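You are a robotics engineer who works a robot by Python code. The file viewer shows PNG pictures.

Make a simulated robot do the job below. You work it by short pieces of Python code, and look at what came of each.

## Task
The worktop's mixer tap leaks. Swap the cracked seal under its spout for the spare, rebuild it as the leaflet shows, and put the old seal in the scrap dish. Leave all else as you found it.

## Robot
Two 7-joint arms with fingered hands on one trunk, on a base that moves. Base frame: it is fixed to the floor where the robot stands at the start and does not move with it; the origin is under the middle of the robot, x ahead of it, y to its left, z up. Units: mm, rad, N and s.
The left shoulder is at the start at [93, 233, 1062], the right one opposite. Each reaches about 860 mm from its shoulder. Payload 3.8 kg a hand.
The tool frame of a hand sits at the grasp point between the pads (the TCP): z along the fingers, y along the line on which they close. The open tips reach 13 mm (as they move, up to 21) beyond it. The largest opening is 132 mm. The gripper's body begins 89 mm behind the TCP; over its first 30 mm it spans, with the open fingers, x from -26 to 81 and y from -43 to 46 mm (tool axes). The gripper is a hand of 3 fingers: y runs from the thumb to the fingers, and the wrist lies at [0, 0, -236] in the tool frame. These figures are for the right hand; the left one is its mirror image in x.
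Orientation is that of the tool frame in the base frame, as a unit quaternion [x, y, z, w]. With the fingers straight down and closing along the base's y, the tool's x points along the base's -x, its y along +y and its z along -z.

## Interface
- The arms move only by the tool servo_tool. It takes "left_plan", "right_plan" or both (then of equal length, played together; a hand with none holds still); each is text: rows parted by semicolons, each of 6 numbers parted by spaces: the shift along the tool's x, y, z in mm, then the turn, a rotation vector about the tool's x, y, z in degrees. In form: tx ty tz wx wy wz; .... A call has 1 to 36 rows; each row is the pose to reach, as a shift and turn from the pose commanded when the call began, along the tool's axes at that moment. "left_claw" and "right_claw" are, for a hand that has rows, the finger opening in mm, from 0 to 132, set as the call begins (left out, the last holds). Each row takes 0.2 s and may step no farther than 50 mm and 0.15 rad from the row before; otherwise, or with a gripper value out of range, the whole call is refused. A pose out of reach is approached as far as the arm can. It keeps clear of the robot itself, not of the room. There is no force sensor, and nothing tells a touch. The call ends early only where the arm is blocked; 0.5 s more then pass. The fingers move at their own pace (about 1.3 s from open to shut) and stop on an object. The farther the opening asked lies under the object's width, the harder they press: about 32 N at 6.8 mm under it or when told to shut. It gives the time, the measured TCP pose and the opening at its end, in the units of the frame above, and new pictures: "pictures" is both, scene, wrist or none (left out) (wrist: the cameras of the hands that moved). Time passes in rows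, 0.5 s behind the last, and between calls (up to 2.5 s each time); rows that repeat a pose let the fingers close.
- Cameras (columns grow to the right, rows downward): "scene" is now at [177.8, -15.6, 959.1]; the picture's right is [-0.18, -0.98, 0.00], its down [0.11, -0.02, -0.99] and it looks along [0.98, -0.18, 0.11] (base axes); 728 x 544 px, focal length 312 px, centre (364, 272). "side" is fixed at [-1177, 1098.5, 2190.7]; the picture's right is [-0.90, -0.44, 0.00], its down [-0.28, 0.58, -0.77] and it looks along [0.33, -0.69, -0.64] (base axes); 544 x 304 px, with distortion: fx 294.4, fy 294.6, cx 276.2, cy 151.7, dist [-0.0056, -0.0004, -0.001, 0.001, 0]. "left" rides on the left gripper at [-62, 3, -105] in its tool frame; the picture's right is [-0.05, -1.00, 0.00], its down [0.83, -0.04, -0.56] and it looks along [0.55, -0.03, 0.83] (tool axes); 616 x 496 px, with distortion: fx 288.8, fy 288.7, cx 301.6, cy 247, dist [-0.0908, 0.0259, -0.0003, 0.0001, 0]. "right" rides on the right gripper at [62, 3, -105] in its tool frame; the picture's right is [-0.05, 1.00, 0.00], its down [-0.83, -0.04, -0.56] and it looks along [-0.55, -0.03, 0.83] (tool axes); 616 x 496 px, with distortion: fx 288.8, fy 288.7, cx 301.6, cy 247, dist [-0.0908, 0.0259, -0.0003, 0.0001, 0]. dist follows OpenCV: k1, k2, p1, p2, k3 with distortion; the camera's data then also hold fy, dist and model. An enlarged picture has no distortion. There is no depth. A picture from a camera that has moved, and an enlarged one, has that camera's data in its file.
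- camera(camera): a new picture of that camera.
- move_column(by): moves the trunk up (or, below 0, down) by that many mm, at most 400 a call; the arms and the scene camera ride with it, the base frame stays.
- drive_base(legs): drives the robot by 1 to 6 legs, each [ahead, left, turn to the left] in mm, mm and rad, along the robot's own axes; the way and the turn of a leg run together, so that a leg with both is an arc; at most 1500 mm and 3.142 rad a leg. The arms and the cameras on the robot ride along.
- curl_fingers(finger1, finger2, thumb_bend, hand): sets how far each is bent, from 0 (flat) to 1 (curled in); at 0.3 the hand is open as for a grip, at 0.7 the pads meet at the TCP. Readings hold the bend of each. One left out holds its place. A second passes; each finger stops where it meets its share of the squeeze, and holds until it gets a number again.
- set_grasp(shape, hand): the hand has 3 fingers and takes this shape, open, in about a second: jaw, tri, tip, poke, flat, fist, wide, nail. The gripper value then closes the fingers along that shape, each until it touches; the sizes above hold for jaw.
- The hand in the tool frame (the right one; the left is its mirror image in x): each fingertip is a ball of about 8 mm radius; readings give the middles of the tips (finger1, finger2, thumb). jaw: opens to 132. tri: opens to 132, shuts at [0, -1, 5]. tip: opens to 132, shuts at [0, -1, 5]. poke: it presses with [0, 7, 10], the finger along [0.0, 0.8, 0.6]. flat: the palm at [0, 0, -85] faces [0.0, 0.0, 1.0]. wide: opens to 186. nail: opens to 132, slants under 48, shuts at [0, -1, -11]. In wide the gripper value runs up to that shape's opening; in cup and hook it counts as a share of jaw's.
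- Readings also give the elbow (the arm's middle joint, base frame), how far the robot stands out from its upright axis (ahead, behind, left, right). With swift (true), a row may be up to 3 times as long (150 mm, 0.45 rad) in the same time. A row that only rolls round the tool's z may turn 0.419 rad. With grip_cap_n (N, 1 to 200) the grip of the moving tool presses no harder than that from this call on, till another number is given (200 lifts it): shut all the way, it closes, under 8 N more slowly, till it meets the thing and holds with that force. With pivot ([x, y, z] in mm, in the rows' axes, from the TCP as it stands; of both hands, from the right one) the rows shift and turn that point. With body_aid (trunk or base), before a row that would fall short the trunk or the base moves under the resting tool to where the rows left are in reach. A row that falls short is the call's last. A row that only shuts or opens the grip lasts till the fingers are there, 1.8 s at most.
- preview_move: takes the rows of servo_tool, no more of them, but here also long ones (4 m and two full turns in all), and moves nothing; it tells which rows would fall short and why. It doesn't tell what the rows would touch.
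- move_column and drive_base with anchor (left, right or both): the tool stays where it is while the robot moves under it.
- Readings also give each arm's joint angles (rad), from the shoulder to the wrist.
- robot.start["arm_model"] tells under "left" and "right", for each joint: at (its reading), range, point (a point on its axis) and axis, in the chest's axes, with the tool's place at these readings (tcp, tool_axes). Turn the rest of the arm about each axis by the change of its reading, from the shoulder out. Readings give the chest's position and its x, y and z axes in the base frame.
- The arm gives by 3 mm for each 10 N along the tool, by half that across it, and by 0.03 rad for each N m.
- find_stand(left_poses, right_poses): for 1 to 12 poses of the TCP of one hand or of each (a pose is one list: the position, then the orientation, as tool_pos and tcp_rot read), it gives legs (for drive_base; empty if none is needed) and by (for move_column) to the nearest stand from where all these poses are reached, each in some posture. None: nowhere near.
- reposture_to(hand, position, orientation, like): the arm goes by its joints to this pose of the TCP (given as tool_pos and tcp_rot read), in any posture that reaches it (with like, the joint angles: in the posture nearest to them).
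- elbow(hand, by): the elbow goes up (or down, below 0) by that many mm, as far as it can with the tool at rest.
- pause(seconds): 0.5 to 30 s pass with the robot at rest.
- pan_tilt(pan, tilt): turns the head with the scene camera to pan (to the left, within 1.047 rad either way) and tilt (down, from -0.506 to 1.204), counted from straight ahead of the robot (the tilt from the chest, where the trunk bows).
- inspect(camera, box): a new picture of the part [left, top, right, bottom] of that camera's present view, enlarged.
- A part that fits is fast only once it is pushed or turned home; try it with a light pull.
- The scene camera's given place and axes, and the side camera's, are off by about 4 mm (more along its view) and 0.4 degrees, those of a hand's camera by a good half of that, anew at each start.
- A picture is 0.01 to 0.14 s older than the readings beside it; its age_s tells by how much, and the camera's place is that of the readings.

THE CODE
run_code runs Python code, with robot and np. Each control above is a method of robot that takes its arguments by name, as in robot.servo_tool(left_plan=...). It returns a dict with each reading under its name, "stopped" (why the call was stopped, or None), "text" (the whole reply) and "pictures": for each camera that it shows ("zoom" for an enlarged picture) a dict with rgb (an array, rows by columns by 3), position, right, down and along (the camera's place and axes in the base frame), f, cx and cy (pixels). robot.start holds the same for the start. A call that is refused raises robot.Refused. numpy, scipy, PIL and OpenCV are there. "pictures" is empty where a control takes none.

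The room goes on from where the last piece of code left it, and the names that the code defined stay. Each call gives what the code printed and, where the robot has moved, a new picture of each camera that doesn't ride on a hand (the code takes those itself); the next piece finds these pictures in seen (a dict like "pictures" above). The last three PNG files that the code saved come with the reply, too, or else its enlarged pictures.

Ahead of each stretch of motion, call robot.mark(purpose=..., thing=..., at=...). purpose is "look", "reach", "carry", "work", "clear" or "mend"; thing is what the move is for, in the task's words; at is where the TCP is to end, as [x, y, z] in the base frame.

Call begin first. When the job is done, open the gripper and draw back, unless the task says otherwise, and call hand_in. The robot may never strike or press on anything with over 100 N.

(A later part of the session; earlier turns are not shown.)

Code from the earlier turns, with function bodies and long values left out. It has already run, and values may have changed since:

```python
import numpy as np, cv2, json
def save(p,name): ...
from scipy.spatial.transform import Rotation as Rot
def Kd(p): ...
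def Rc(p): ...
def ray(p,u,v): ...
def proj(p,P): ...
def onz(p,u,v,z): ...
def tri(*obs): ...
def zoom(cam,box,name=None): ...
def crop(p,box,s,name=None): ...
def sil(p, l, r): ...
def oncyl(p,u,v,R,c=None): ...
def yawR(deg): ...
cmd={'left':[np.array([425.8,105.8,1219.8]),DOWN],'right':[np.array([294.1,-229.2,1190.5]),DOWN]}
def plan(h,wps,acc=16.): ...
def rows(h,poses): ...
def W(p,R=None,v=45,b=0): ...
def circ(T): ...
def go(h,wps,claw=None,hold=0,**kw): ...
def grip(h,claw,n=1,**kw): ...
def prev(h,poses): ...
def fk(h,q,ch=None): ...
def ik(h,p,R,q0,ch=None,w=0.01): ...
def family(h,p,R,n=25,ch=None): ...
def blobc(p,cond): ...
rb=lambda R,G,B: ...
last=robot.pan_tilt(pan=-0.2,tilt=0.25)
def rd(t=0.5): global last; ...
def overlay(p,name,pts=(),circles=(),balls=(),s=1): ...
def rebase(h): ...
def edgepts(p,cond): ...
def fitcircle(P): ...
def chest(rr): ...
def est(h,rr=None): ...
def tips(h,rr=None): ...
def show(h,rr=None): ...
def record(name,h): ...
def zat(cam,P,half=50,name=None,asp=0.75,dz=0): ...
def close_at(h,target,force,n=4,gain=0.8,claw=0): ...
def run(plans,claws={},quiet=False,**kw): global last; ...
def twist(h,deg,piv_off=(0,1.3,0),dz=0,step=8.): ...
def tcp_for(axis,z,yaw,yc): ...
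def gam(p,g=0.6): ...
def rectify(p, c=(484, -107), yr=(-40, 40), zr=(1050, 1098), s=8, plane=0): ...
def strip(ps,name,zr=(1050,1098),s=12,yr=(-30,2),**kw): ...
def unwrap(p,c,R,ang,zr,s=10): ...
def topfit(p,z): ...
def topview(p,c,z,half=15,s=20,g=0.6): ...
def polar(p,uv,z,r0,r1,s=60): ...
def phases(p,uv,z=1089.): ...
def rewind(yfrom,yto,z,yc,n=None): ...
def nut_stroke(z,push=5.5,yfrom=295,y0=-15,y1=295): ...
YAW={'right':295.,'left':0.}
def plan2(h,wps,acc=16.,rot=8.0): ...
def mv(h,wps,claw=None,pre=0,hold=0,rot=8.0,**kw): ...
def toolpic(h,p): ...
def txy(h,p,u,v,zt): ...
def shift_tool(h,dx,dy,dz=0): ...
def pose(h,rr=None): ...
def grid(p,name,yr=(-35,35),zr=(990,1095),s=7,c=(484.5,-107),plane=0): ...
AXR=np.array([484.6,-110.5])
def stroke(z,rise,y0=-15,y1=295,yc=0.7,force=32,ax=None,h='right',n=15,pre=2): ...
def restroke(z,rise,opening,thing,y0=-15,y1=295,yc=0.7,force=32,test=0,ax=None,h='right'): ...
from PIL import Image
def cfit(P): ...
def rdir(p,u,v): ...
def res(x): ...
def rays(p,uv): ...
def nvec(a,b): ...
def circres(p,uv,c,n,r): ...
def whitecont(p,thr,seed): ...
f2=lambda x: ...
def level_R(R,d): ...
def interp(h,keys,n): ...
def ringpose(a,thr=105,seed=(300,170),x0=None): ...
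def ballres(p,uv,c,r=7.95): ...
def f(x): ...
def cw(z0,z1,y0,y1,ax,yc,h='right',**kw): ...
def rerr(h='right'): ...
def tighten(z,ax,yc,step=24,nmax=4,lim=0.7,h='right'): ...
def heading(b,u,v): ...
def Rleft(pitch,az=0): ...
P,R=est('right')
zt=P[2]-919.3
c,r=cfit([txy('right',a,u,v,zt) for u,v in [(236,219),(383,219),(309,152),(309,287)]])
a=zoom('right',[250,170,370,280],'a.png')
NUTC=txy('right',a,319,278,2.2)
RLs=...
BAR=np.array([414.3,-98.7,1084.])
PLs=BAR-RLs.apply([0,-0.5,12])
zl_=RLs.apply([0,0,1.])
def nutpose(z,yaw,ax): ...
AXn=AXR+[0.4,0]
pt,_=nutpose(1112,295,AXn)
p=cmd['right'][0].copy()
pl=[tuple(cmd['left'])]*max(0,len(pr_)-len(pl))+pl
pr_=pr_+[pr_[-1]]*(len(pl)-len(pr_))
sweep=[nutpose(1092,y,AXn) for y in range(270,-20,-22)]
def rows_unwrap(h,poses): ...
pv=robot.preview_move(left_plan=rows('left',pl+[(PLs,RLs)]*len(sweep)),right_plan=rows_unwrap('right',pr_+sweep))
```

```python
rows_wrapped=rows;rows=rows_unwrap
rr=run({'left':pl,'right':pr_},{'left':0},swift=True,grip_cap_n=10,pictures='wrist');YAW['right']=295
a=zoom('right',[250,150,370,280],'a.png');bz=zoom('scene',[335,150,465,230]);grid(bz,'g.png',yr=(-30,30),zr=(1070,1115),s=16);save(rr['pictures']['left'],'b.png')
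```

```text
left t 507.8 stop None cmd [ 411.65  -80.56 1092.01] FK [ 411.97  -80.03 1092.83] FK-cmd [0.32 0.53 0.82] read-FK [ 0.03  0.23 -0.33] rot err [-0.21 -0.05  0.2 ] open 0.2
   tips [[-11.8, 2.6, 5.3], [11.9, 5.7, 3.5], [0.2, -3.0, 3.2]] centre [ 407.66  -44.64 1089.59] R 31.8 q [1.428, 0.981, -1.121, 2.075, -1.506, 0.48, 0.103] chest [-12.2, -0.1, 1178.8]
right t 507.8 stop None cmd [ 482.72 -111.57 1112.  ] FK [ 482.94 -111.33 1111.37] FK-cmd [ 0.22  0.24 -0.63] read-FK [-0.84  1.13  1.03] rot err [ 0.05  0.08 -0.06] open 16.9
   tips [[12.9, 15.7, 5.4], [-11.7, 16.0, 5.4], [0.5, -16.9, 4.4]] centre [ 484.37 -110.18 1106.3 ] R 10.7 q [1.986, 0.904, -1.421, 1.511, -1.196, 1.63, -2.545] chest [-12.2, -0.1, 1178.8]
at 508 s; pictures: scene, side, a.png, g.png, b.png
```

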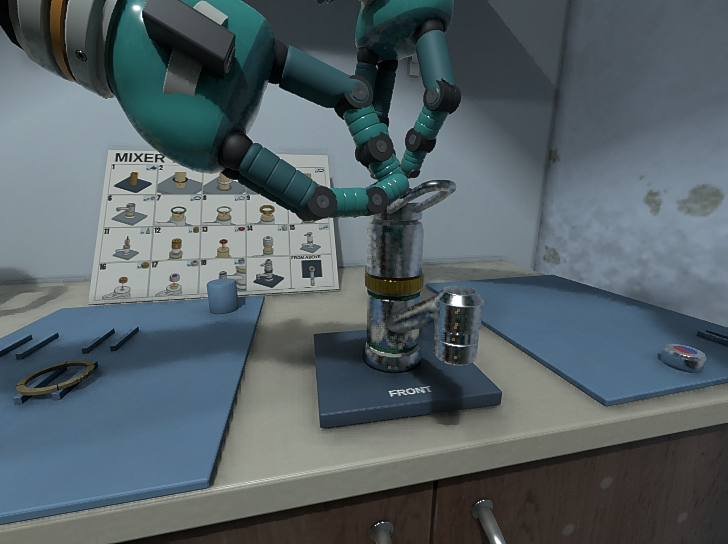

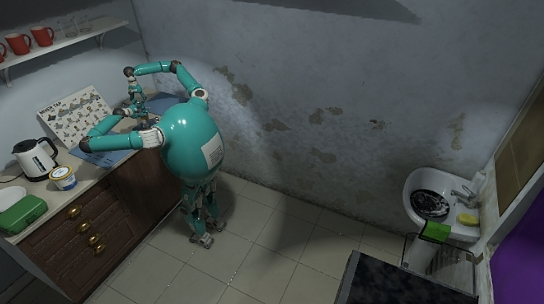

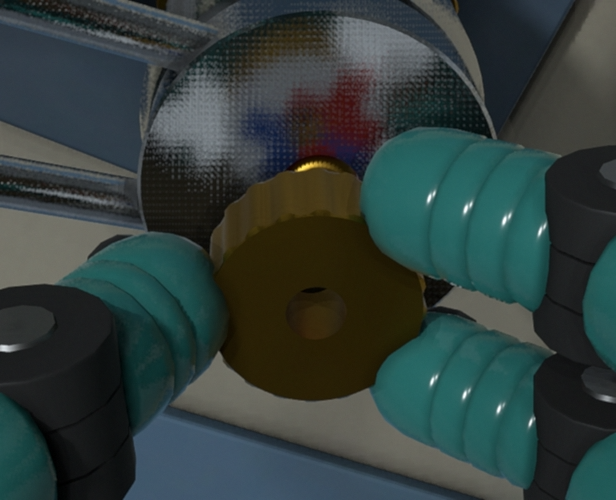

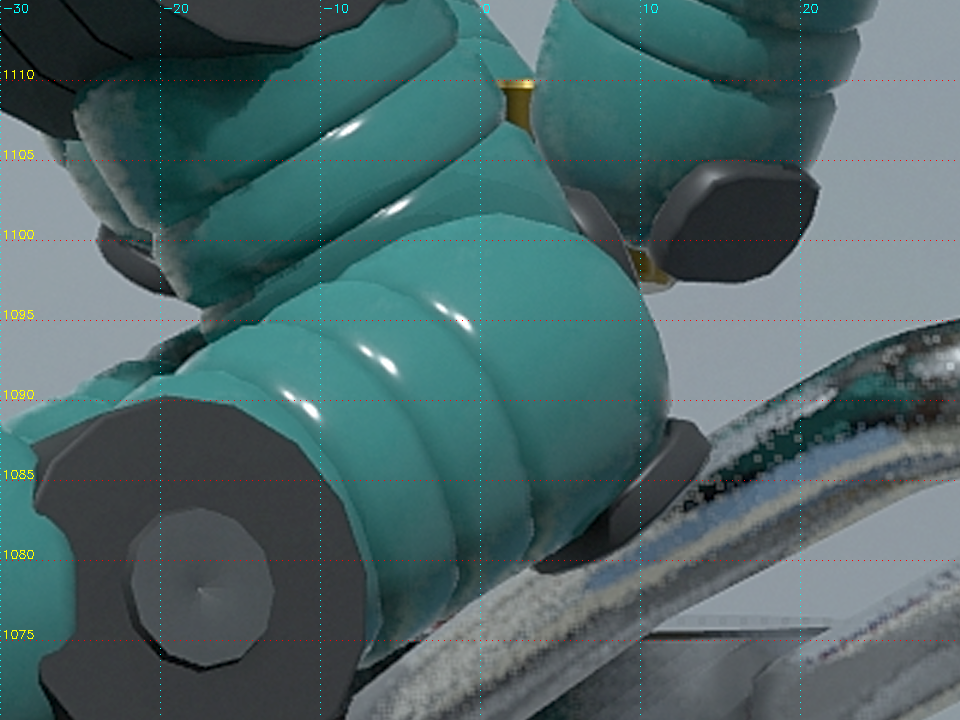

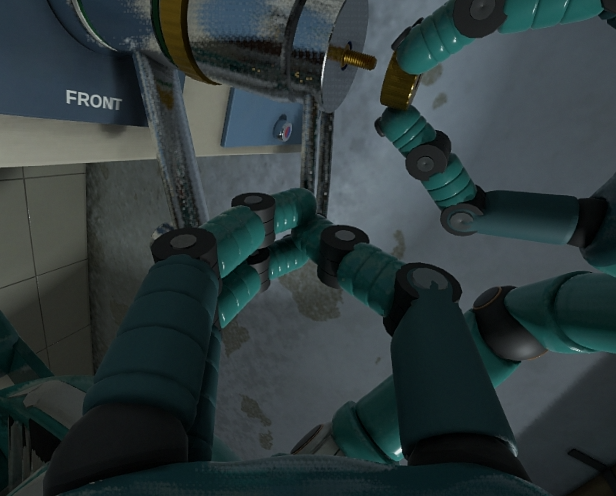

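```python
P,R=est('right')
c,r=cfit([txy('right',a,u,v,P[2]-1077.3) for u,v in [(139,185),(190,62),(320,13),(440,55),(494,135),(143,230)]]);print('hub',c,r)
nc=txy('right',a,317,314,2.2);print('nut',nc,'offset in base',R.apply(np.r_[c-nc[:2],0]))
zl=zoom('left',[320,15,440,125],'a.png');grid(zl,'g.png',yr=(-30,30),zr=(1065,1120),s=14,c=(486.3,-111.3));print(zl['position'])
```

```text
hub [-0.16  3.54] 24.794195782911896
nut [-0.15  2.48  2.2 ] offset in base [ 0.96  0.44 -0.  ]
[ 457.4   28.2 1123.1]
at 508 s; pictures: a.png, g.png
```

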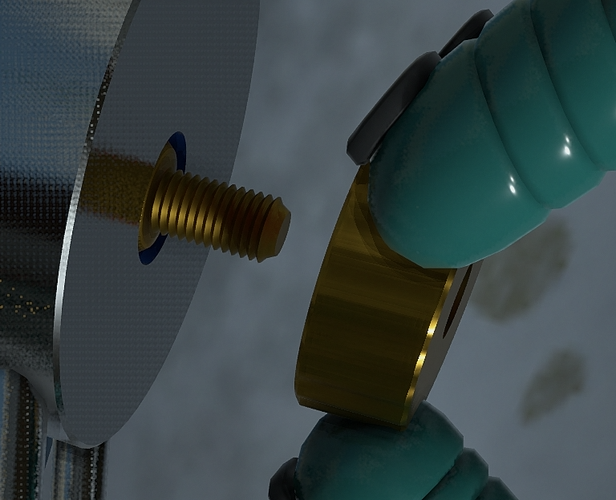

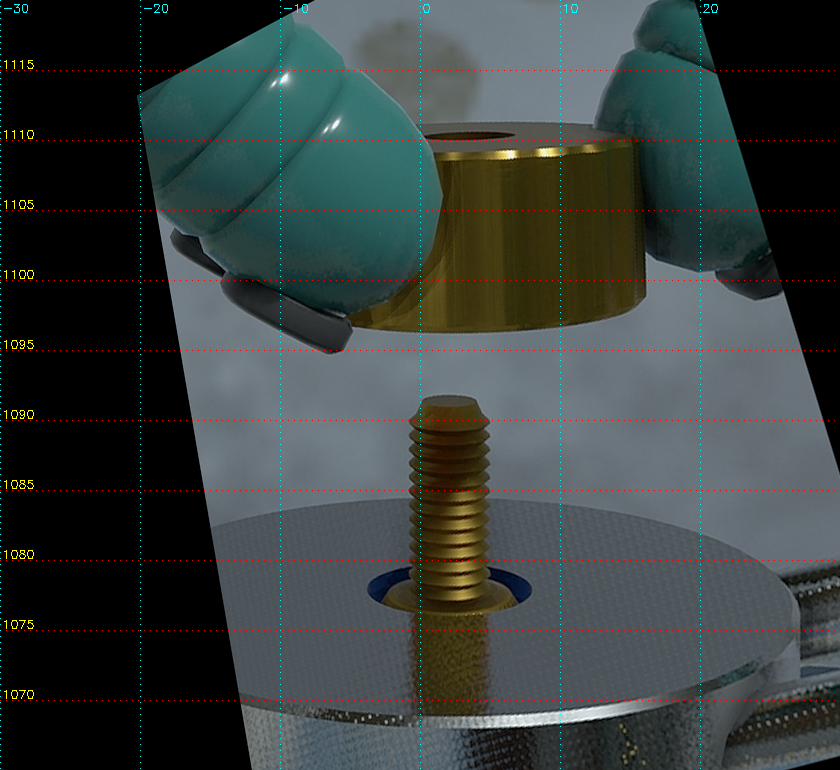

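```python
p=cmd['right'][0]+[1.35,0.2,0]
pr_=[(np.r_[p[:2],z],yawR(295)) for z in (1111,1108.5,1106,1104,1102,1100,1098,1096)]
pl=[(PLs-d*zl_,RLs) for d in (6.5,5,4)]
rr=run({'right':pr_,'left':pl},pictures='wrist')
a=zoom('right',[250,150,370,280],'a.png');zl=zoom('left',[310,15,430,125]);grid(zl,'g.png',yr=(-30,30),zr=(1065,1120),s=14,c=(486.3,-111.3));zoom('left',[250,130,390,290],'b.png')
```

```text
right t 510.2 stop None cmd [ 484.07 -111.37 1096.  ] FK [ 483.97 -110.53 1096.52] FK-cmd [-0.1   0.84  0.52] read-FK [-0.07 -0.07 -0.02] rot err [ 0.07  0.16 -0.15] open 16.9
   tips [[12.9, 15.7, 5.4], [-11.7, 16.0, 5.4], [0.5, -16.9, 4.4]] centre [ 485.4  -109.39 1091.45] R 10.7 q [1.981, 0.906, -1.456, 1.529, -1.199, 1.588, -2.543] chest [-12.1, 0.9, 1179.9]
left t 510.2 stop None cmd [ 412.16  -84.15 1090.32] FK [ 411.86  -82.79 1092.82] FK-cmd [-0.3   1.36  2.5 ] read-FK [ 1.74 -1.51 -1.92] rot err [-0.22  0.09  0.14] open 0.2
   tips [[-11.8, 2.6, 5.3], [11.9, 5.7, 3.5], [0.2, -3.0, 3.2]] centre [ 407.57  -47.42 1089.59] R 31.8 q [1.433, 0.97, -1.124, 2.07, -1.518, 0.48, 0.115] chest [-12.1, 0.9, 1179.9]
at 510 s; pictures: scene, side, a.png, g.png, b.png
```

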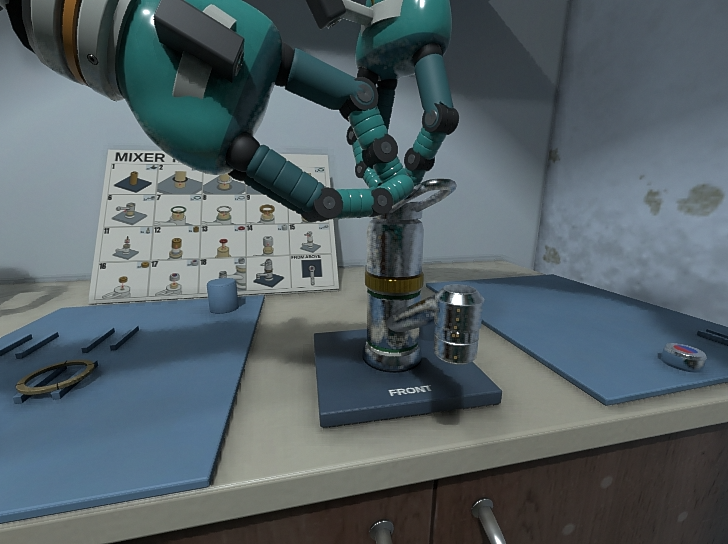

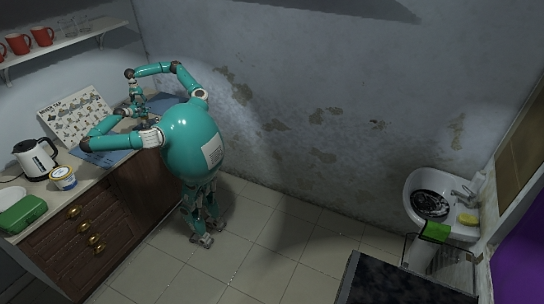

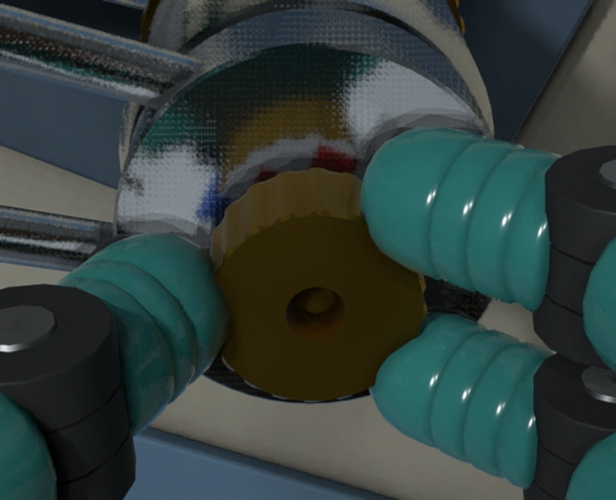

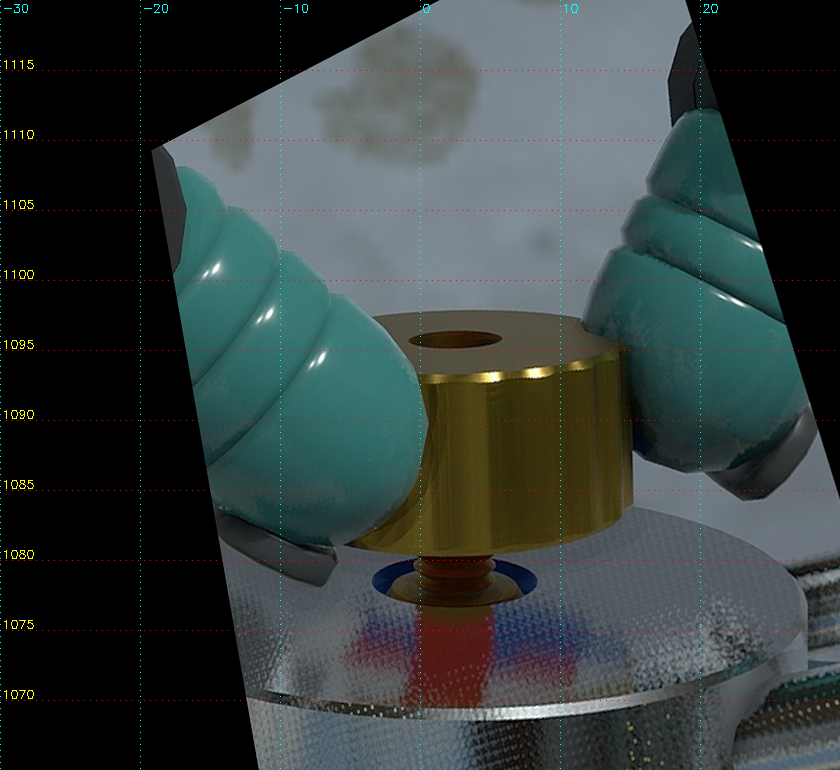

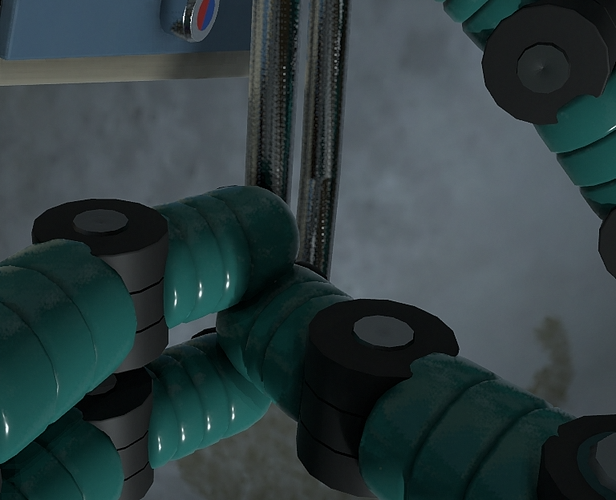

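```python
robot.mark(purpose='work',thing='brass nut',at=[AXR[0],AXR[1],1091])
AXn=(cmd['right'][0]+cmd['right'][1].apply([NUTC[0],NUTC[1],0]))[:2];print(AXn)
AXn=(AXn+AXR+[0.4,0])/2
n=15;ts=np.interp(np.arange(1,n+1)/n,[0,1/n,2/n,1],[0,0.4/n,1.3/n,1])
pr_=[nutpose(1094.3,295,AXn)]+[nutpose(1094.0-0.9*t,295-305*t,AXn) for t in ts]
pl=[(PLs-3.5*zl_+[0,0,-2],RLs)]
N0=zl
rr=run({'right':pr_,'left':pl},grip_cap_n=18,pictures='wrist');YAW['right']=-10
N1=zoom('left',[310,15,430,125]);zoom('left',[250,130,390,290],'b.png');a=zoom('right',[200,100,420,300],'a.png')
def lstrip(ps,name,**kw): strip(ps,name,zr=(1068,1104),s=16,yr=(-8,20),c=(486.3,-111.3),**kw)
lstrip([N0,N1],'s.png')
```

```text
[ 486.35 -110.3 ]
right t 513.8 stop None cmd [ 485.24 -112.88 1093.1 ] FK [ 484.93 -111.8  1094.24] FK-cmd [-0.32  1.08  1.14] read-FK [ 0.17 -1.1  -0.94] rot err [ 0.09 -0.17 -0.21] open 16.9
   tips [[12.1, 13.4, 4.6], [-11.8, 15.3, 5.3], [0.4, -16.2, 2.8]] centre [ 486.06 -110.55 1090.02] R 9.7 q [2.468, 0.785, -2.236, 1.529, -0.684, 1.18, 2.491] chest [-11.3, 0.8, 1178.5]
left t 513.8 stop None cmd [ 412.22  -84.6  1088.11] FK [ 412.89  -82.03 1090.79] FK-cmd [0.67 2.56 2.68] read-FK [-0.59 -0.97 -2.19] rot err [-0.24 -0.04  0.26] open 0.2
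   tips [[-11.8, 2.6, 5.3], [11.9, 5.7, 3.5], [0.2, -3.0, 3.2]] centre [ 408.53  -46.56 1087.56] R 31.9 q [1.435, 0.974, -1.124, 2.073, -1.525, 0.478, 0.119] chest [-11.3, 0.8, 1178.5]
at 514 s; pictures: scene, side, b.png, a.png, s.png
```

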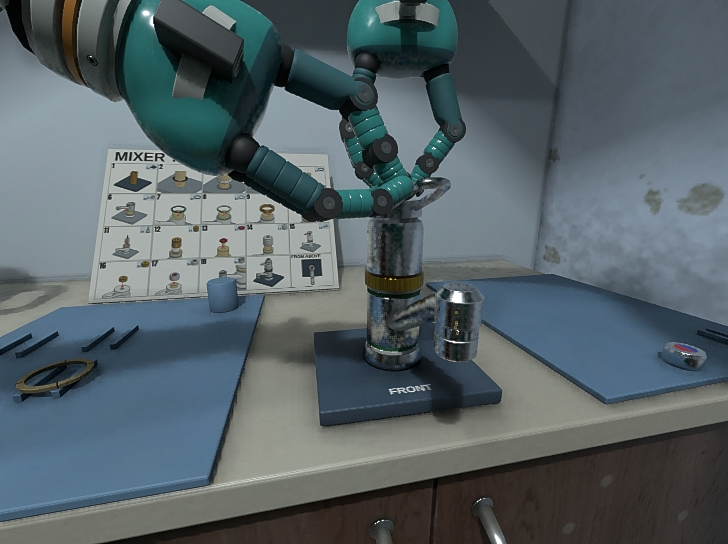

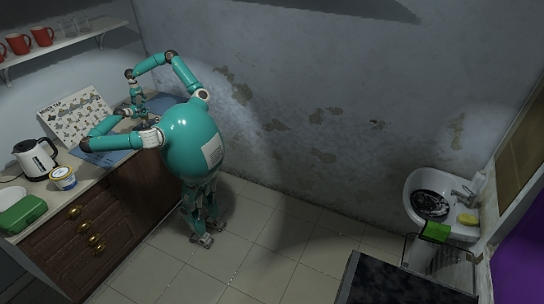

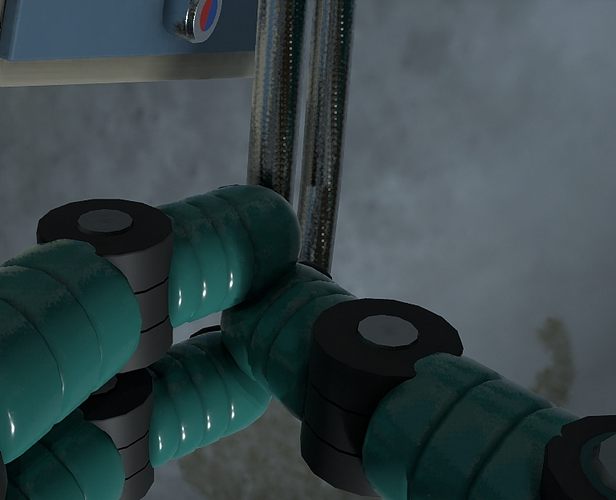

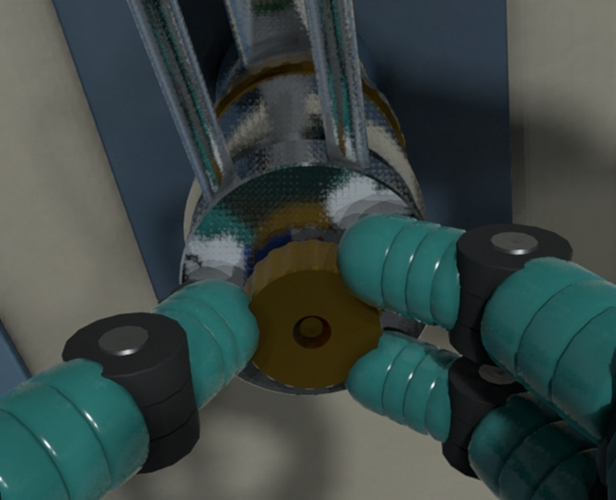

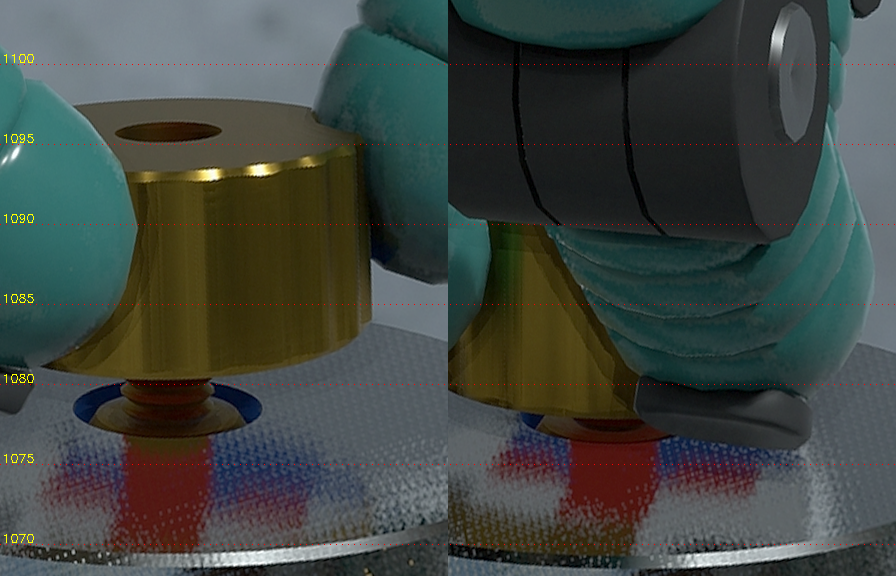

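```python
restroke(1092.8,-0.9,32,'brass nut',y0=295,y1=-10,force=20,yc=1.8,ax=AXn)
N2=zoom('left',[310,15,430,125])
restroke(1092.0,-0.9,32,'brass nut',y0=295,y1=-10,force=20,yc=1.8,ax=AXn)
N3=zoom('left',[310,15,430,125]);zoom('left',[250,130,390,290],'b.png');a=zoom('right',[200,100,420,300],'a.png')
lstrip([N1,N2,N3],'s.png')
```

```text
right t 523.9 stop None cmd [ 485.36 -112.17 1091.9 ] FK [ 484.86 -112.59 1092.05] FK-cmd [-0.5  -0.41  0.15] read-FK [ 0.24  1.59 -0.75] rot err [-0.09 -0.13 -0.12] open 16.7
   tips [[11.6, 15.7, 3.9], [-11.5, 14.8, 4.8], [0.5, -15.6, 3.8]] centre [ 484.67 -110.53 1087.88] R 9.6 q [2.435, 0.789, -2.203, 1.524, -0.714, 1.192, 2.508] chest [-12.8, -0.5, 1179.2]
right t 533.6 stop None cmd [ 485.36 -112.17 1091.1 ] FK [ 484.96 -113.44 1091.54] FK-cmd [-0.4  -1.26  0.44] read-FK [ 0.84  0.64 -0.74] rot err [-0.19 -0.04  0.06] open 14.6
   tips [[11.8, 14.7, 5.4], [-11.4, 15.8, 4.9], [0.0, -14.9, 3.3]] centre [ 485.78 -111.14 1086.99] R 9.3 q [2.438, 0.796, -2.196, 1.531, -0.723, 1.196, 2.513] chest [-11.1, -0.8, 1179.0]
at 534 s; pictures: scene, side, b.png, a.png, s.png
```

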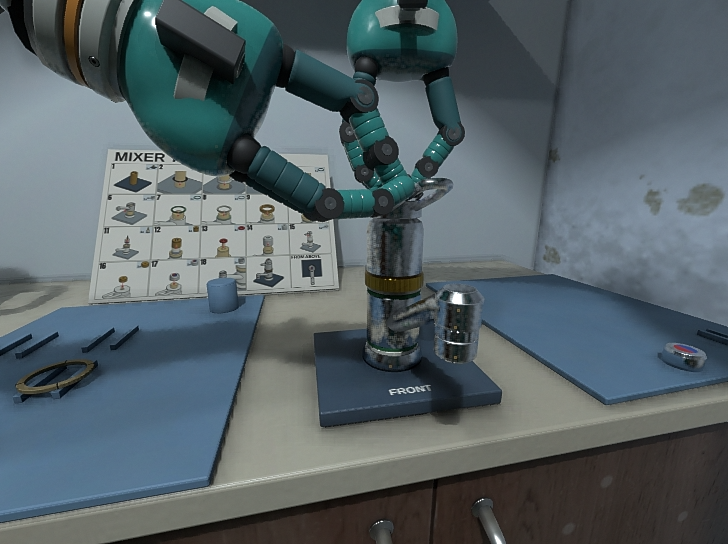

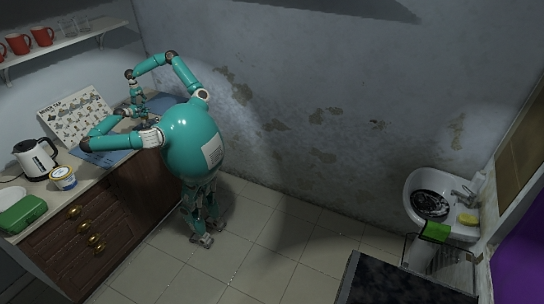

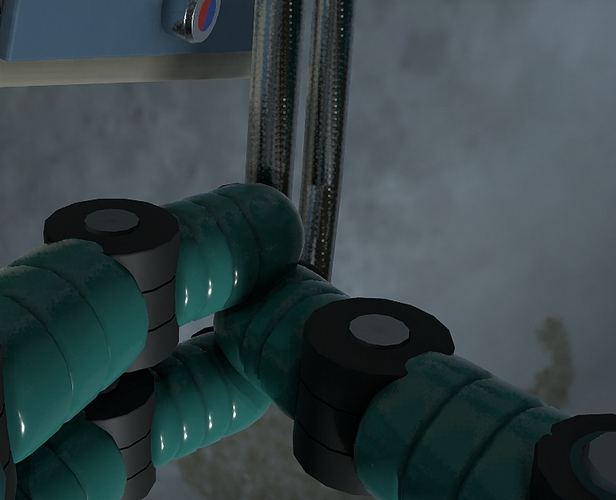

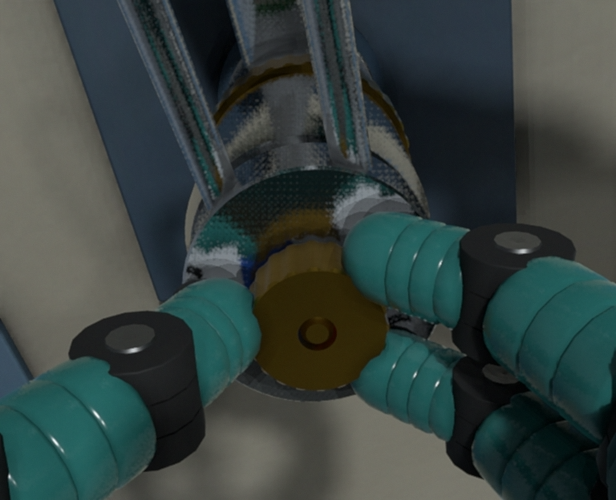

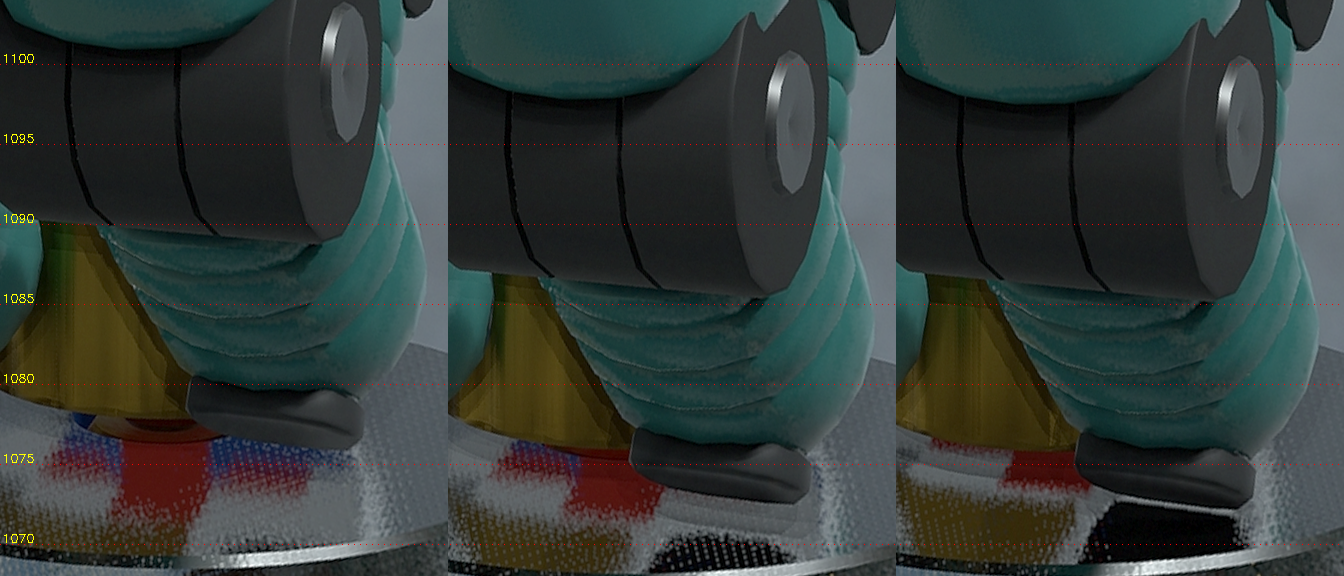

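```python
restroke(1091.4,-0.8,32,'brass nut',y0=295,y1=-10,force=20,yc=1.8,ax=AXn)
N4=zoom('left',[310,15,430,125]);print('lag',rerr())
restroke(1090.8,-0.3,32,'brass nut',y0=295,y1=195,force=30,yc=1.8,ax=AXn);print('lag',rerr())
N5=zoom('left',[310,15,430,125]);zoom('left',[250,130,390,290],'b.png');a=zoom('right',[200,100,420,300],'a.png')
lstrip([N3,N4,N5],'s.png')
```

```text
right t 544.1 stop None cmd [ 485.36 -112.17 1090.6 ] FK [ 485.12 -112.36 1090.51] FK-cmd [-0.24 -0.19 -0.09] read-FK [-0.92 -0.34  1.19] rot err [ 0.07 -0.17  0.02] open 14.7
   tips [[11.7, 14.8, 5.8], [-12.9, 15.6, 5.1], [0.5, -15.3, 4.1]] centre [ 486.56 -110.17 1085.52] R 9.8 q [2.44, 0.798, -2.197, 1.532, -0.721, 1.192, 2.512] chest [-11.3, -0.1, 1177.5]
lag 0.019628929004295685
right t 551.6 stop None cmd [ 485.21 -108.66 1090.5 ] FK [ 484.34 -107.8  1089.81] FK-cmd [-0.87  0.87 -0.69] read-FK [ 1.46 -1.2   0.99] rot err [-0.15  0.06  0.1 ] open 16.6
   tips [[12.1, 16.2, 5.3], [-11.5, 17.1, 4.7], [-0.1, -15.2, 3.8]] centre [ 484.88 -110.68 1085.23] R 10.1 q [2.063, 0.897, -1.597, 1.527, -1.129, 1.503, -0.829] chest [-12.8, 0.4, 1178.0]
lag 0.10002612999072114
at 552 s; pictures: scene, side, b.png, a.png, s.png
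```

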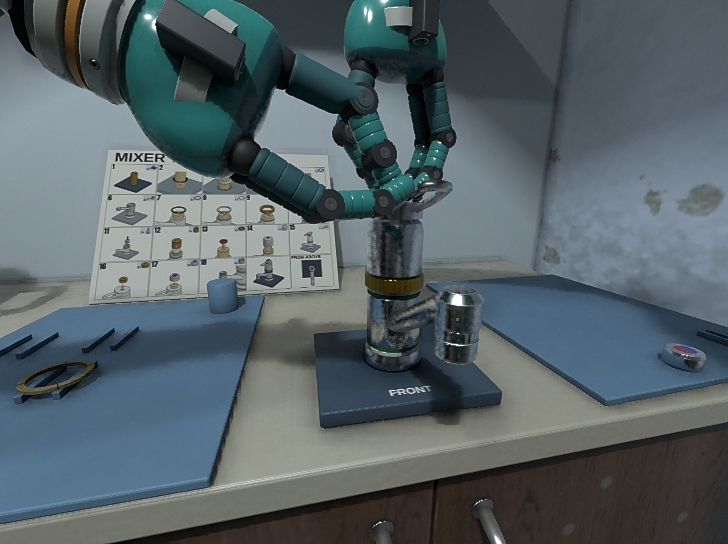

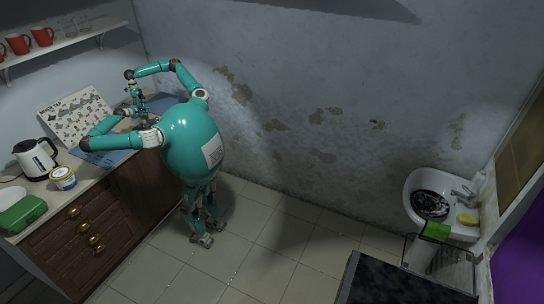

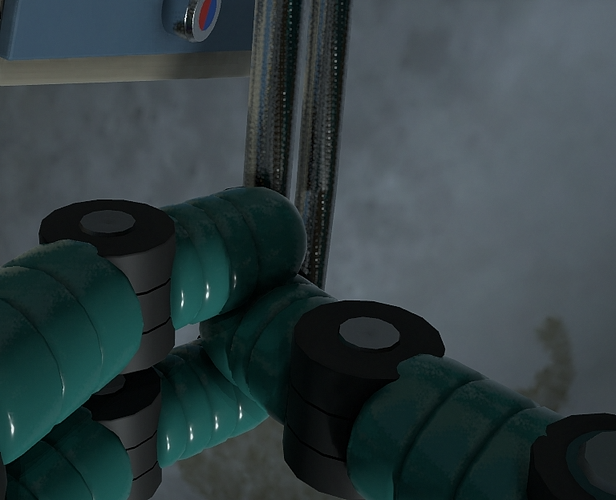

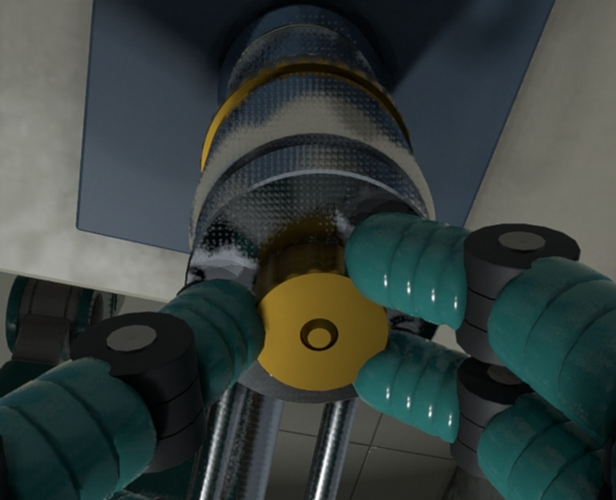

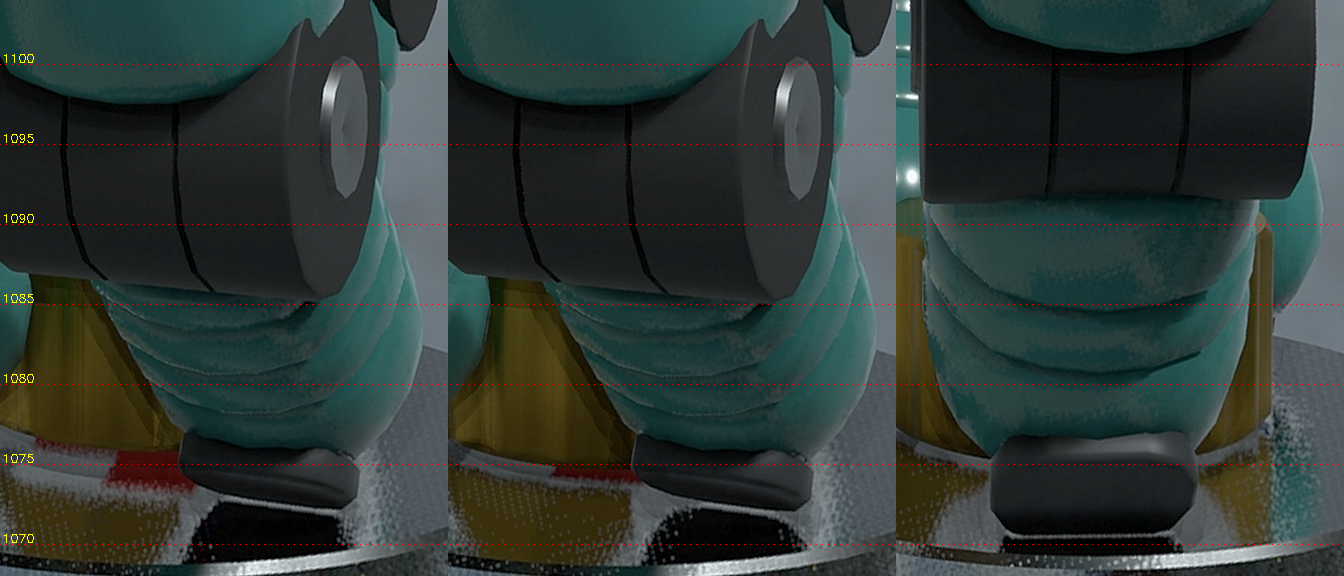

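```python
def st():
    print('yaw',YAW['right'],'lag %.2f'%rerr(),'FK-cmd',est('right')[0]-cmd['right'][0],'tips',last['right_fingertips'],'| left',est('left')[0]-cmd['left'][0],last['left_fingertips'])
st()
cw(1090.5,1090.2,195,120,AXn,1.8,quiet=True,grip_cap_n=40);st()
N6=zoom('left',[310,15,430,125]);zoom('left',[250,130,390,290],'b.png');a=zoom('right',[200,100,420,300],'a.png')
lstrip([N5,N6],'s.png')
```

```text
yaw 195 lag 0.10 FK-cmd [-0.87  0.87 -0.69] tips [[12.1, 16.2, 5.3], [-11.5, 17.1, 4.7], [-0.1, -15.2, 3.8]] | left [-0.38  0.81  1.35] [[-12.1, 2.3, 4.0], [12.6, 3.2, 3.9], [-0.4, 0.3, 2.6]]
yaw 120 lag 0.18 FK-cmd [-0.17 -0.27 -0.5 ] tips [[11.7, 14.9, 5.4], [-11.5, 17.1, 4.7], [0.2, -13.4, 2.9]] | left [-0.07  1.4   1.25] [[-12.1, 1.8, 5.6], [11.5, 4.2, 5.5], [0.4, -1.2, 3.0]]
at 556 s; pictures: scene, side, b.png, a.png, s.png
```

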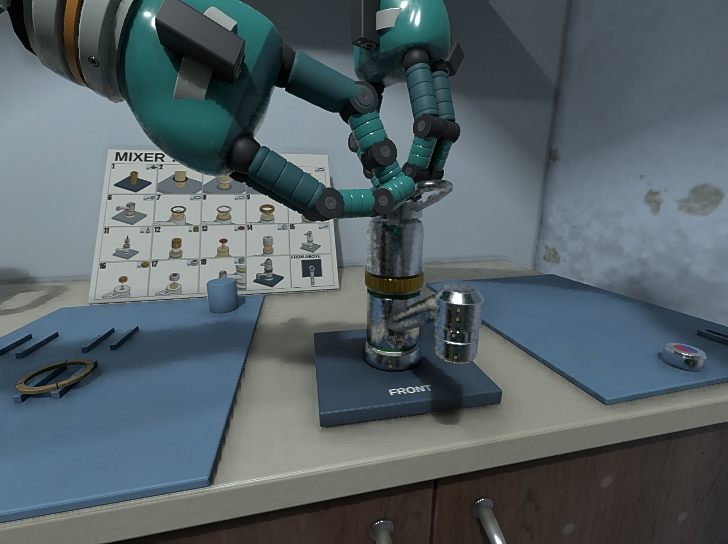

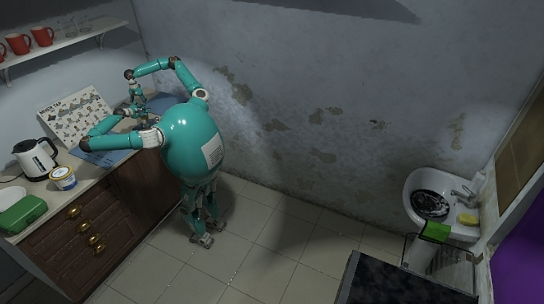

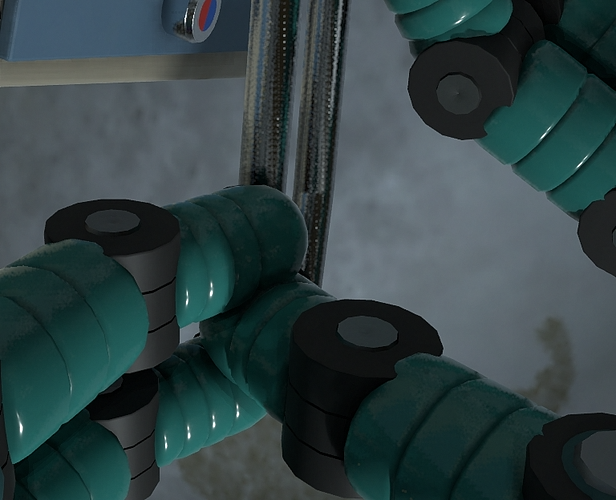

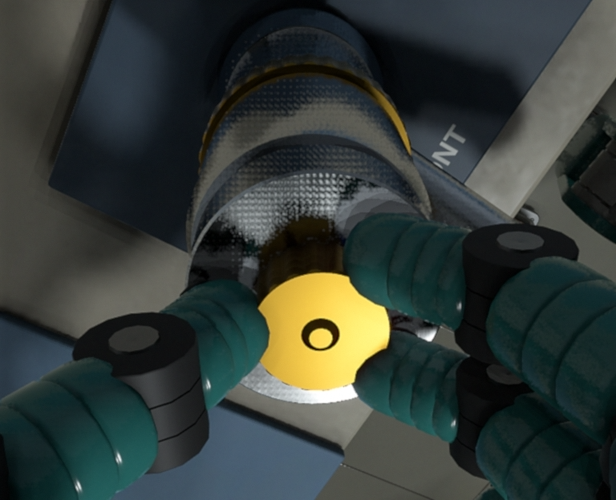

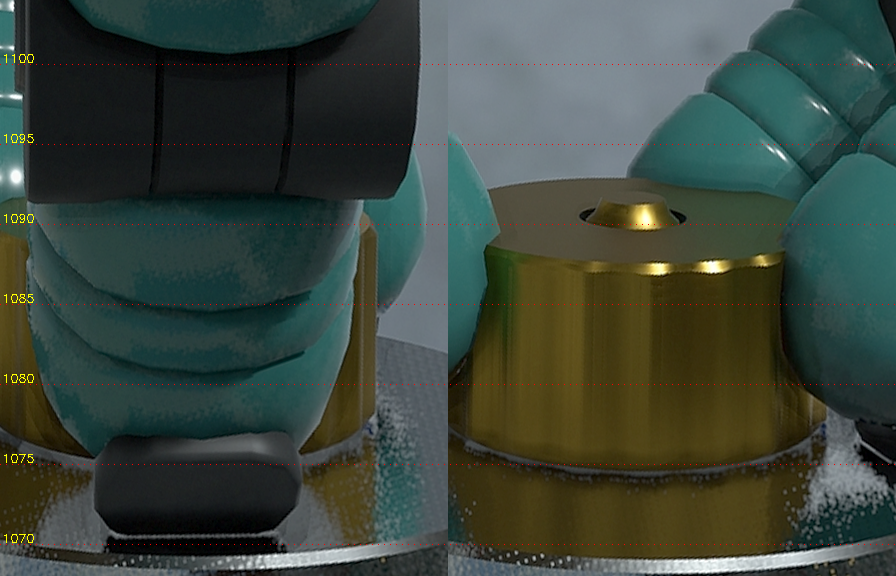

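```python
ims=[]
for k in range(4):
    y=YAW['right'];run({'right':[tcp_for(AXn,1089.8,y-26*t,1.8) for t in (0.3,0.7,1)]},quiet=True);YAW['right']=y-26;st()
    z_=zoom('right',[265,195,355,275]);ims.append(cv2.resize(z_['rgb'],(400,325)))
    if rerr()>0.55 or np.linalg.norm((est('right')[0]-cmd['right'][0])[:2])>3.2: break
Image.fromarray(np.clip(255*(np.hstack(ims)/255.)**0.7,0,255).astype(np.uint8)).save('a.png')
N7=zoom('left',[310,15,430,125]);zoom('left',[250,130,390,290],'b.png')
lstrip([N6,N7],'s.png')
```

```text
yaw 94 lag -0.06 FK-cmd [-0.43  0.45  0.3 ] tips [[11.7, 14.9, 5.4], [-11.6, 16.5, 5.3], [-0.5, -15.0, 3.1]] | left [0.41 1.7  2.12] [[-12.1, 1.8, 5.6], [11.5, 4.2, 5.5], [-0.9, -2.1, 3.4]]
yaw 68 lag 0.12 FK-cmd [-1.16 -0.24  1.13] tips [[11.7, 14.9, 5.4], [-11.6, 16.5, 5.3], [-0.5, -15.0, 3.1]] | left [-0.12  1.4   2.88] [[-12.1, 1.8, 5.6], [11.5, 5.2, 5.0], [-0.9, -2.1, 3.4]]
yaw 42 lag 0.35 FK-cmd [-1.13 -0.75  1.43] tips [[11.7, 14.9, 5.4], [-12.0, 15.3, 4.9], [-0.5, -15.0, 3.1]] | left [-0.28  1.64  2.34] [[-12.1, 1.8, 5.6], [11.5, 5.2, 5.0], [-0.9, -2.1, 3.4]]
yaw 16 lag 0.39 FK-cmd [-1.74  0.38  1.32] tips [[12.3, 13.2, 4.1], [-11.9, 16.2, 4.7], [-0.5, -15.0, 3.1]] | left [1.14 2.28 2.83] [[-12.1, 1.8, 5.6], [11.5, 5.2, 5.0], [-0.9, -2.1, 3.4]]
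at 560 s; pictures: scene, side, a.png, b.png, s.png
```

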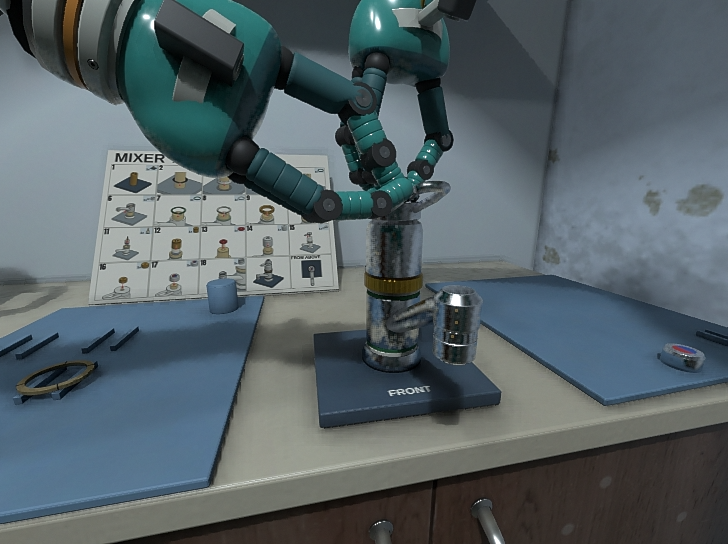

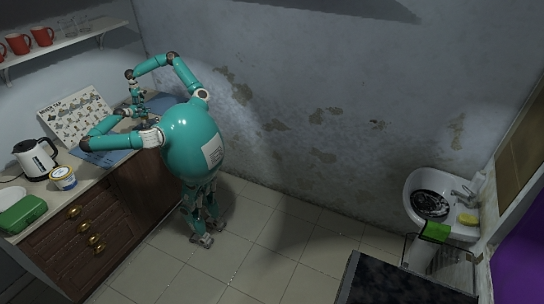

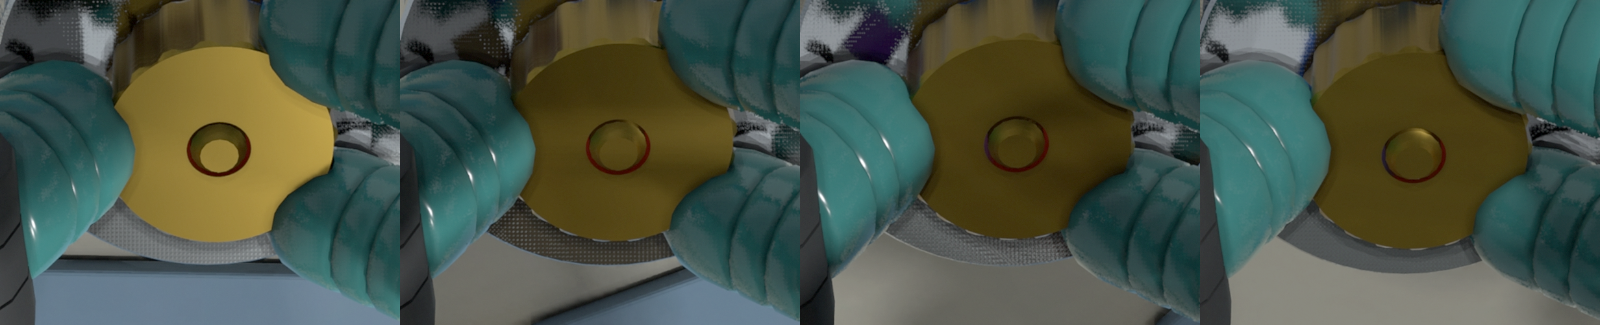

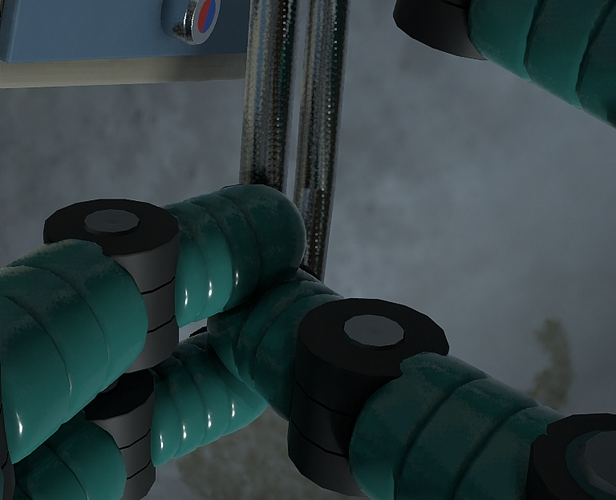

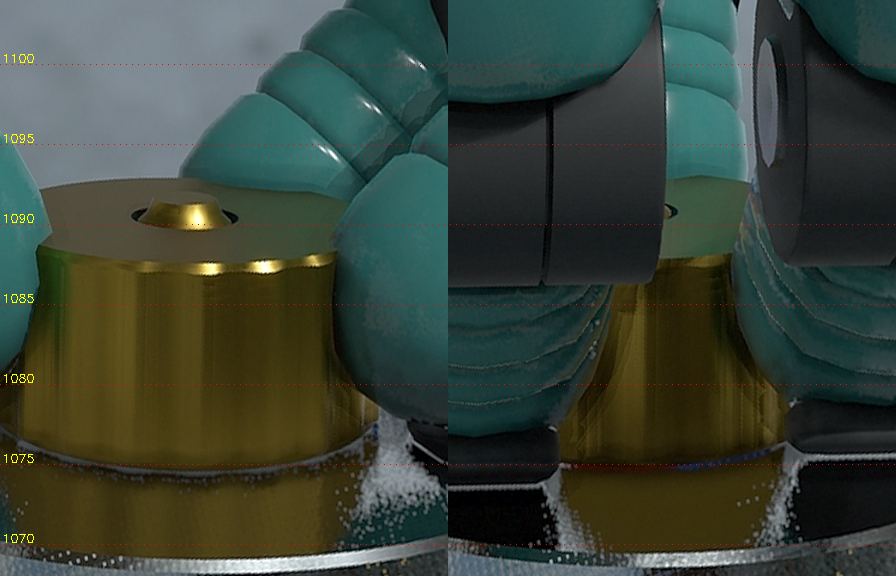

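```python
z0=zoom('right',[265,195,355,275])
y=YAW['right'];run({'right':[tcp_for(AXn,1089.8,y-24*t,1.8) for t in (0.3,0.7,1)]},quiet=True);YAW['right']=y-24;st()
z1=zoom('right',[265,195,355,275])
Image.fromarray(np.clip(330*(np.hstack([z0['rgb'],z1['rgb']])/255.)**0.7,0,255).astype(np.uint8)).save('a.png')
N8=zoom('left',[310,15,430,125]);lstrip([N7,N8],'s.png')
```

```text
yaw -8 lag -0.08 FK-cmd [-3.8   0.12  1.62] tips [[12.1, -3.9, -3.1], [-12.2, 19.9, 4.5], [0.1, -12.7, 3.5]] | left [-0.69  0.81  1.68] [[-12.4, 2.9, 5.1], [12.0, 6.1, 5.5], [0.4, -1.8, 1.4]]
at 561 s; pictures: scene, side, a.png, s.png
```

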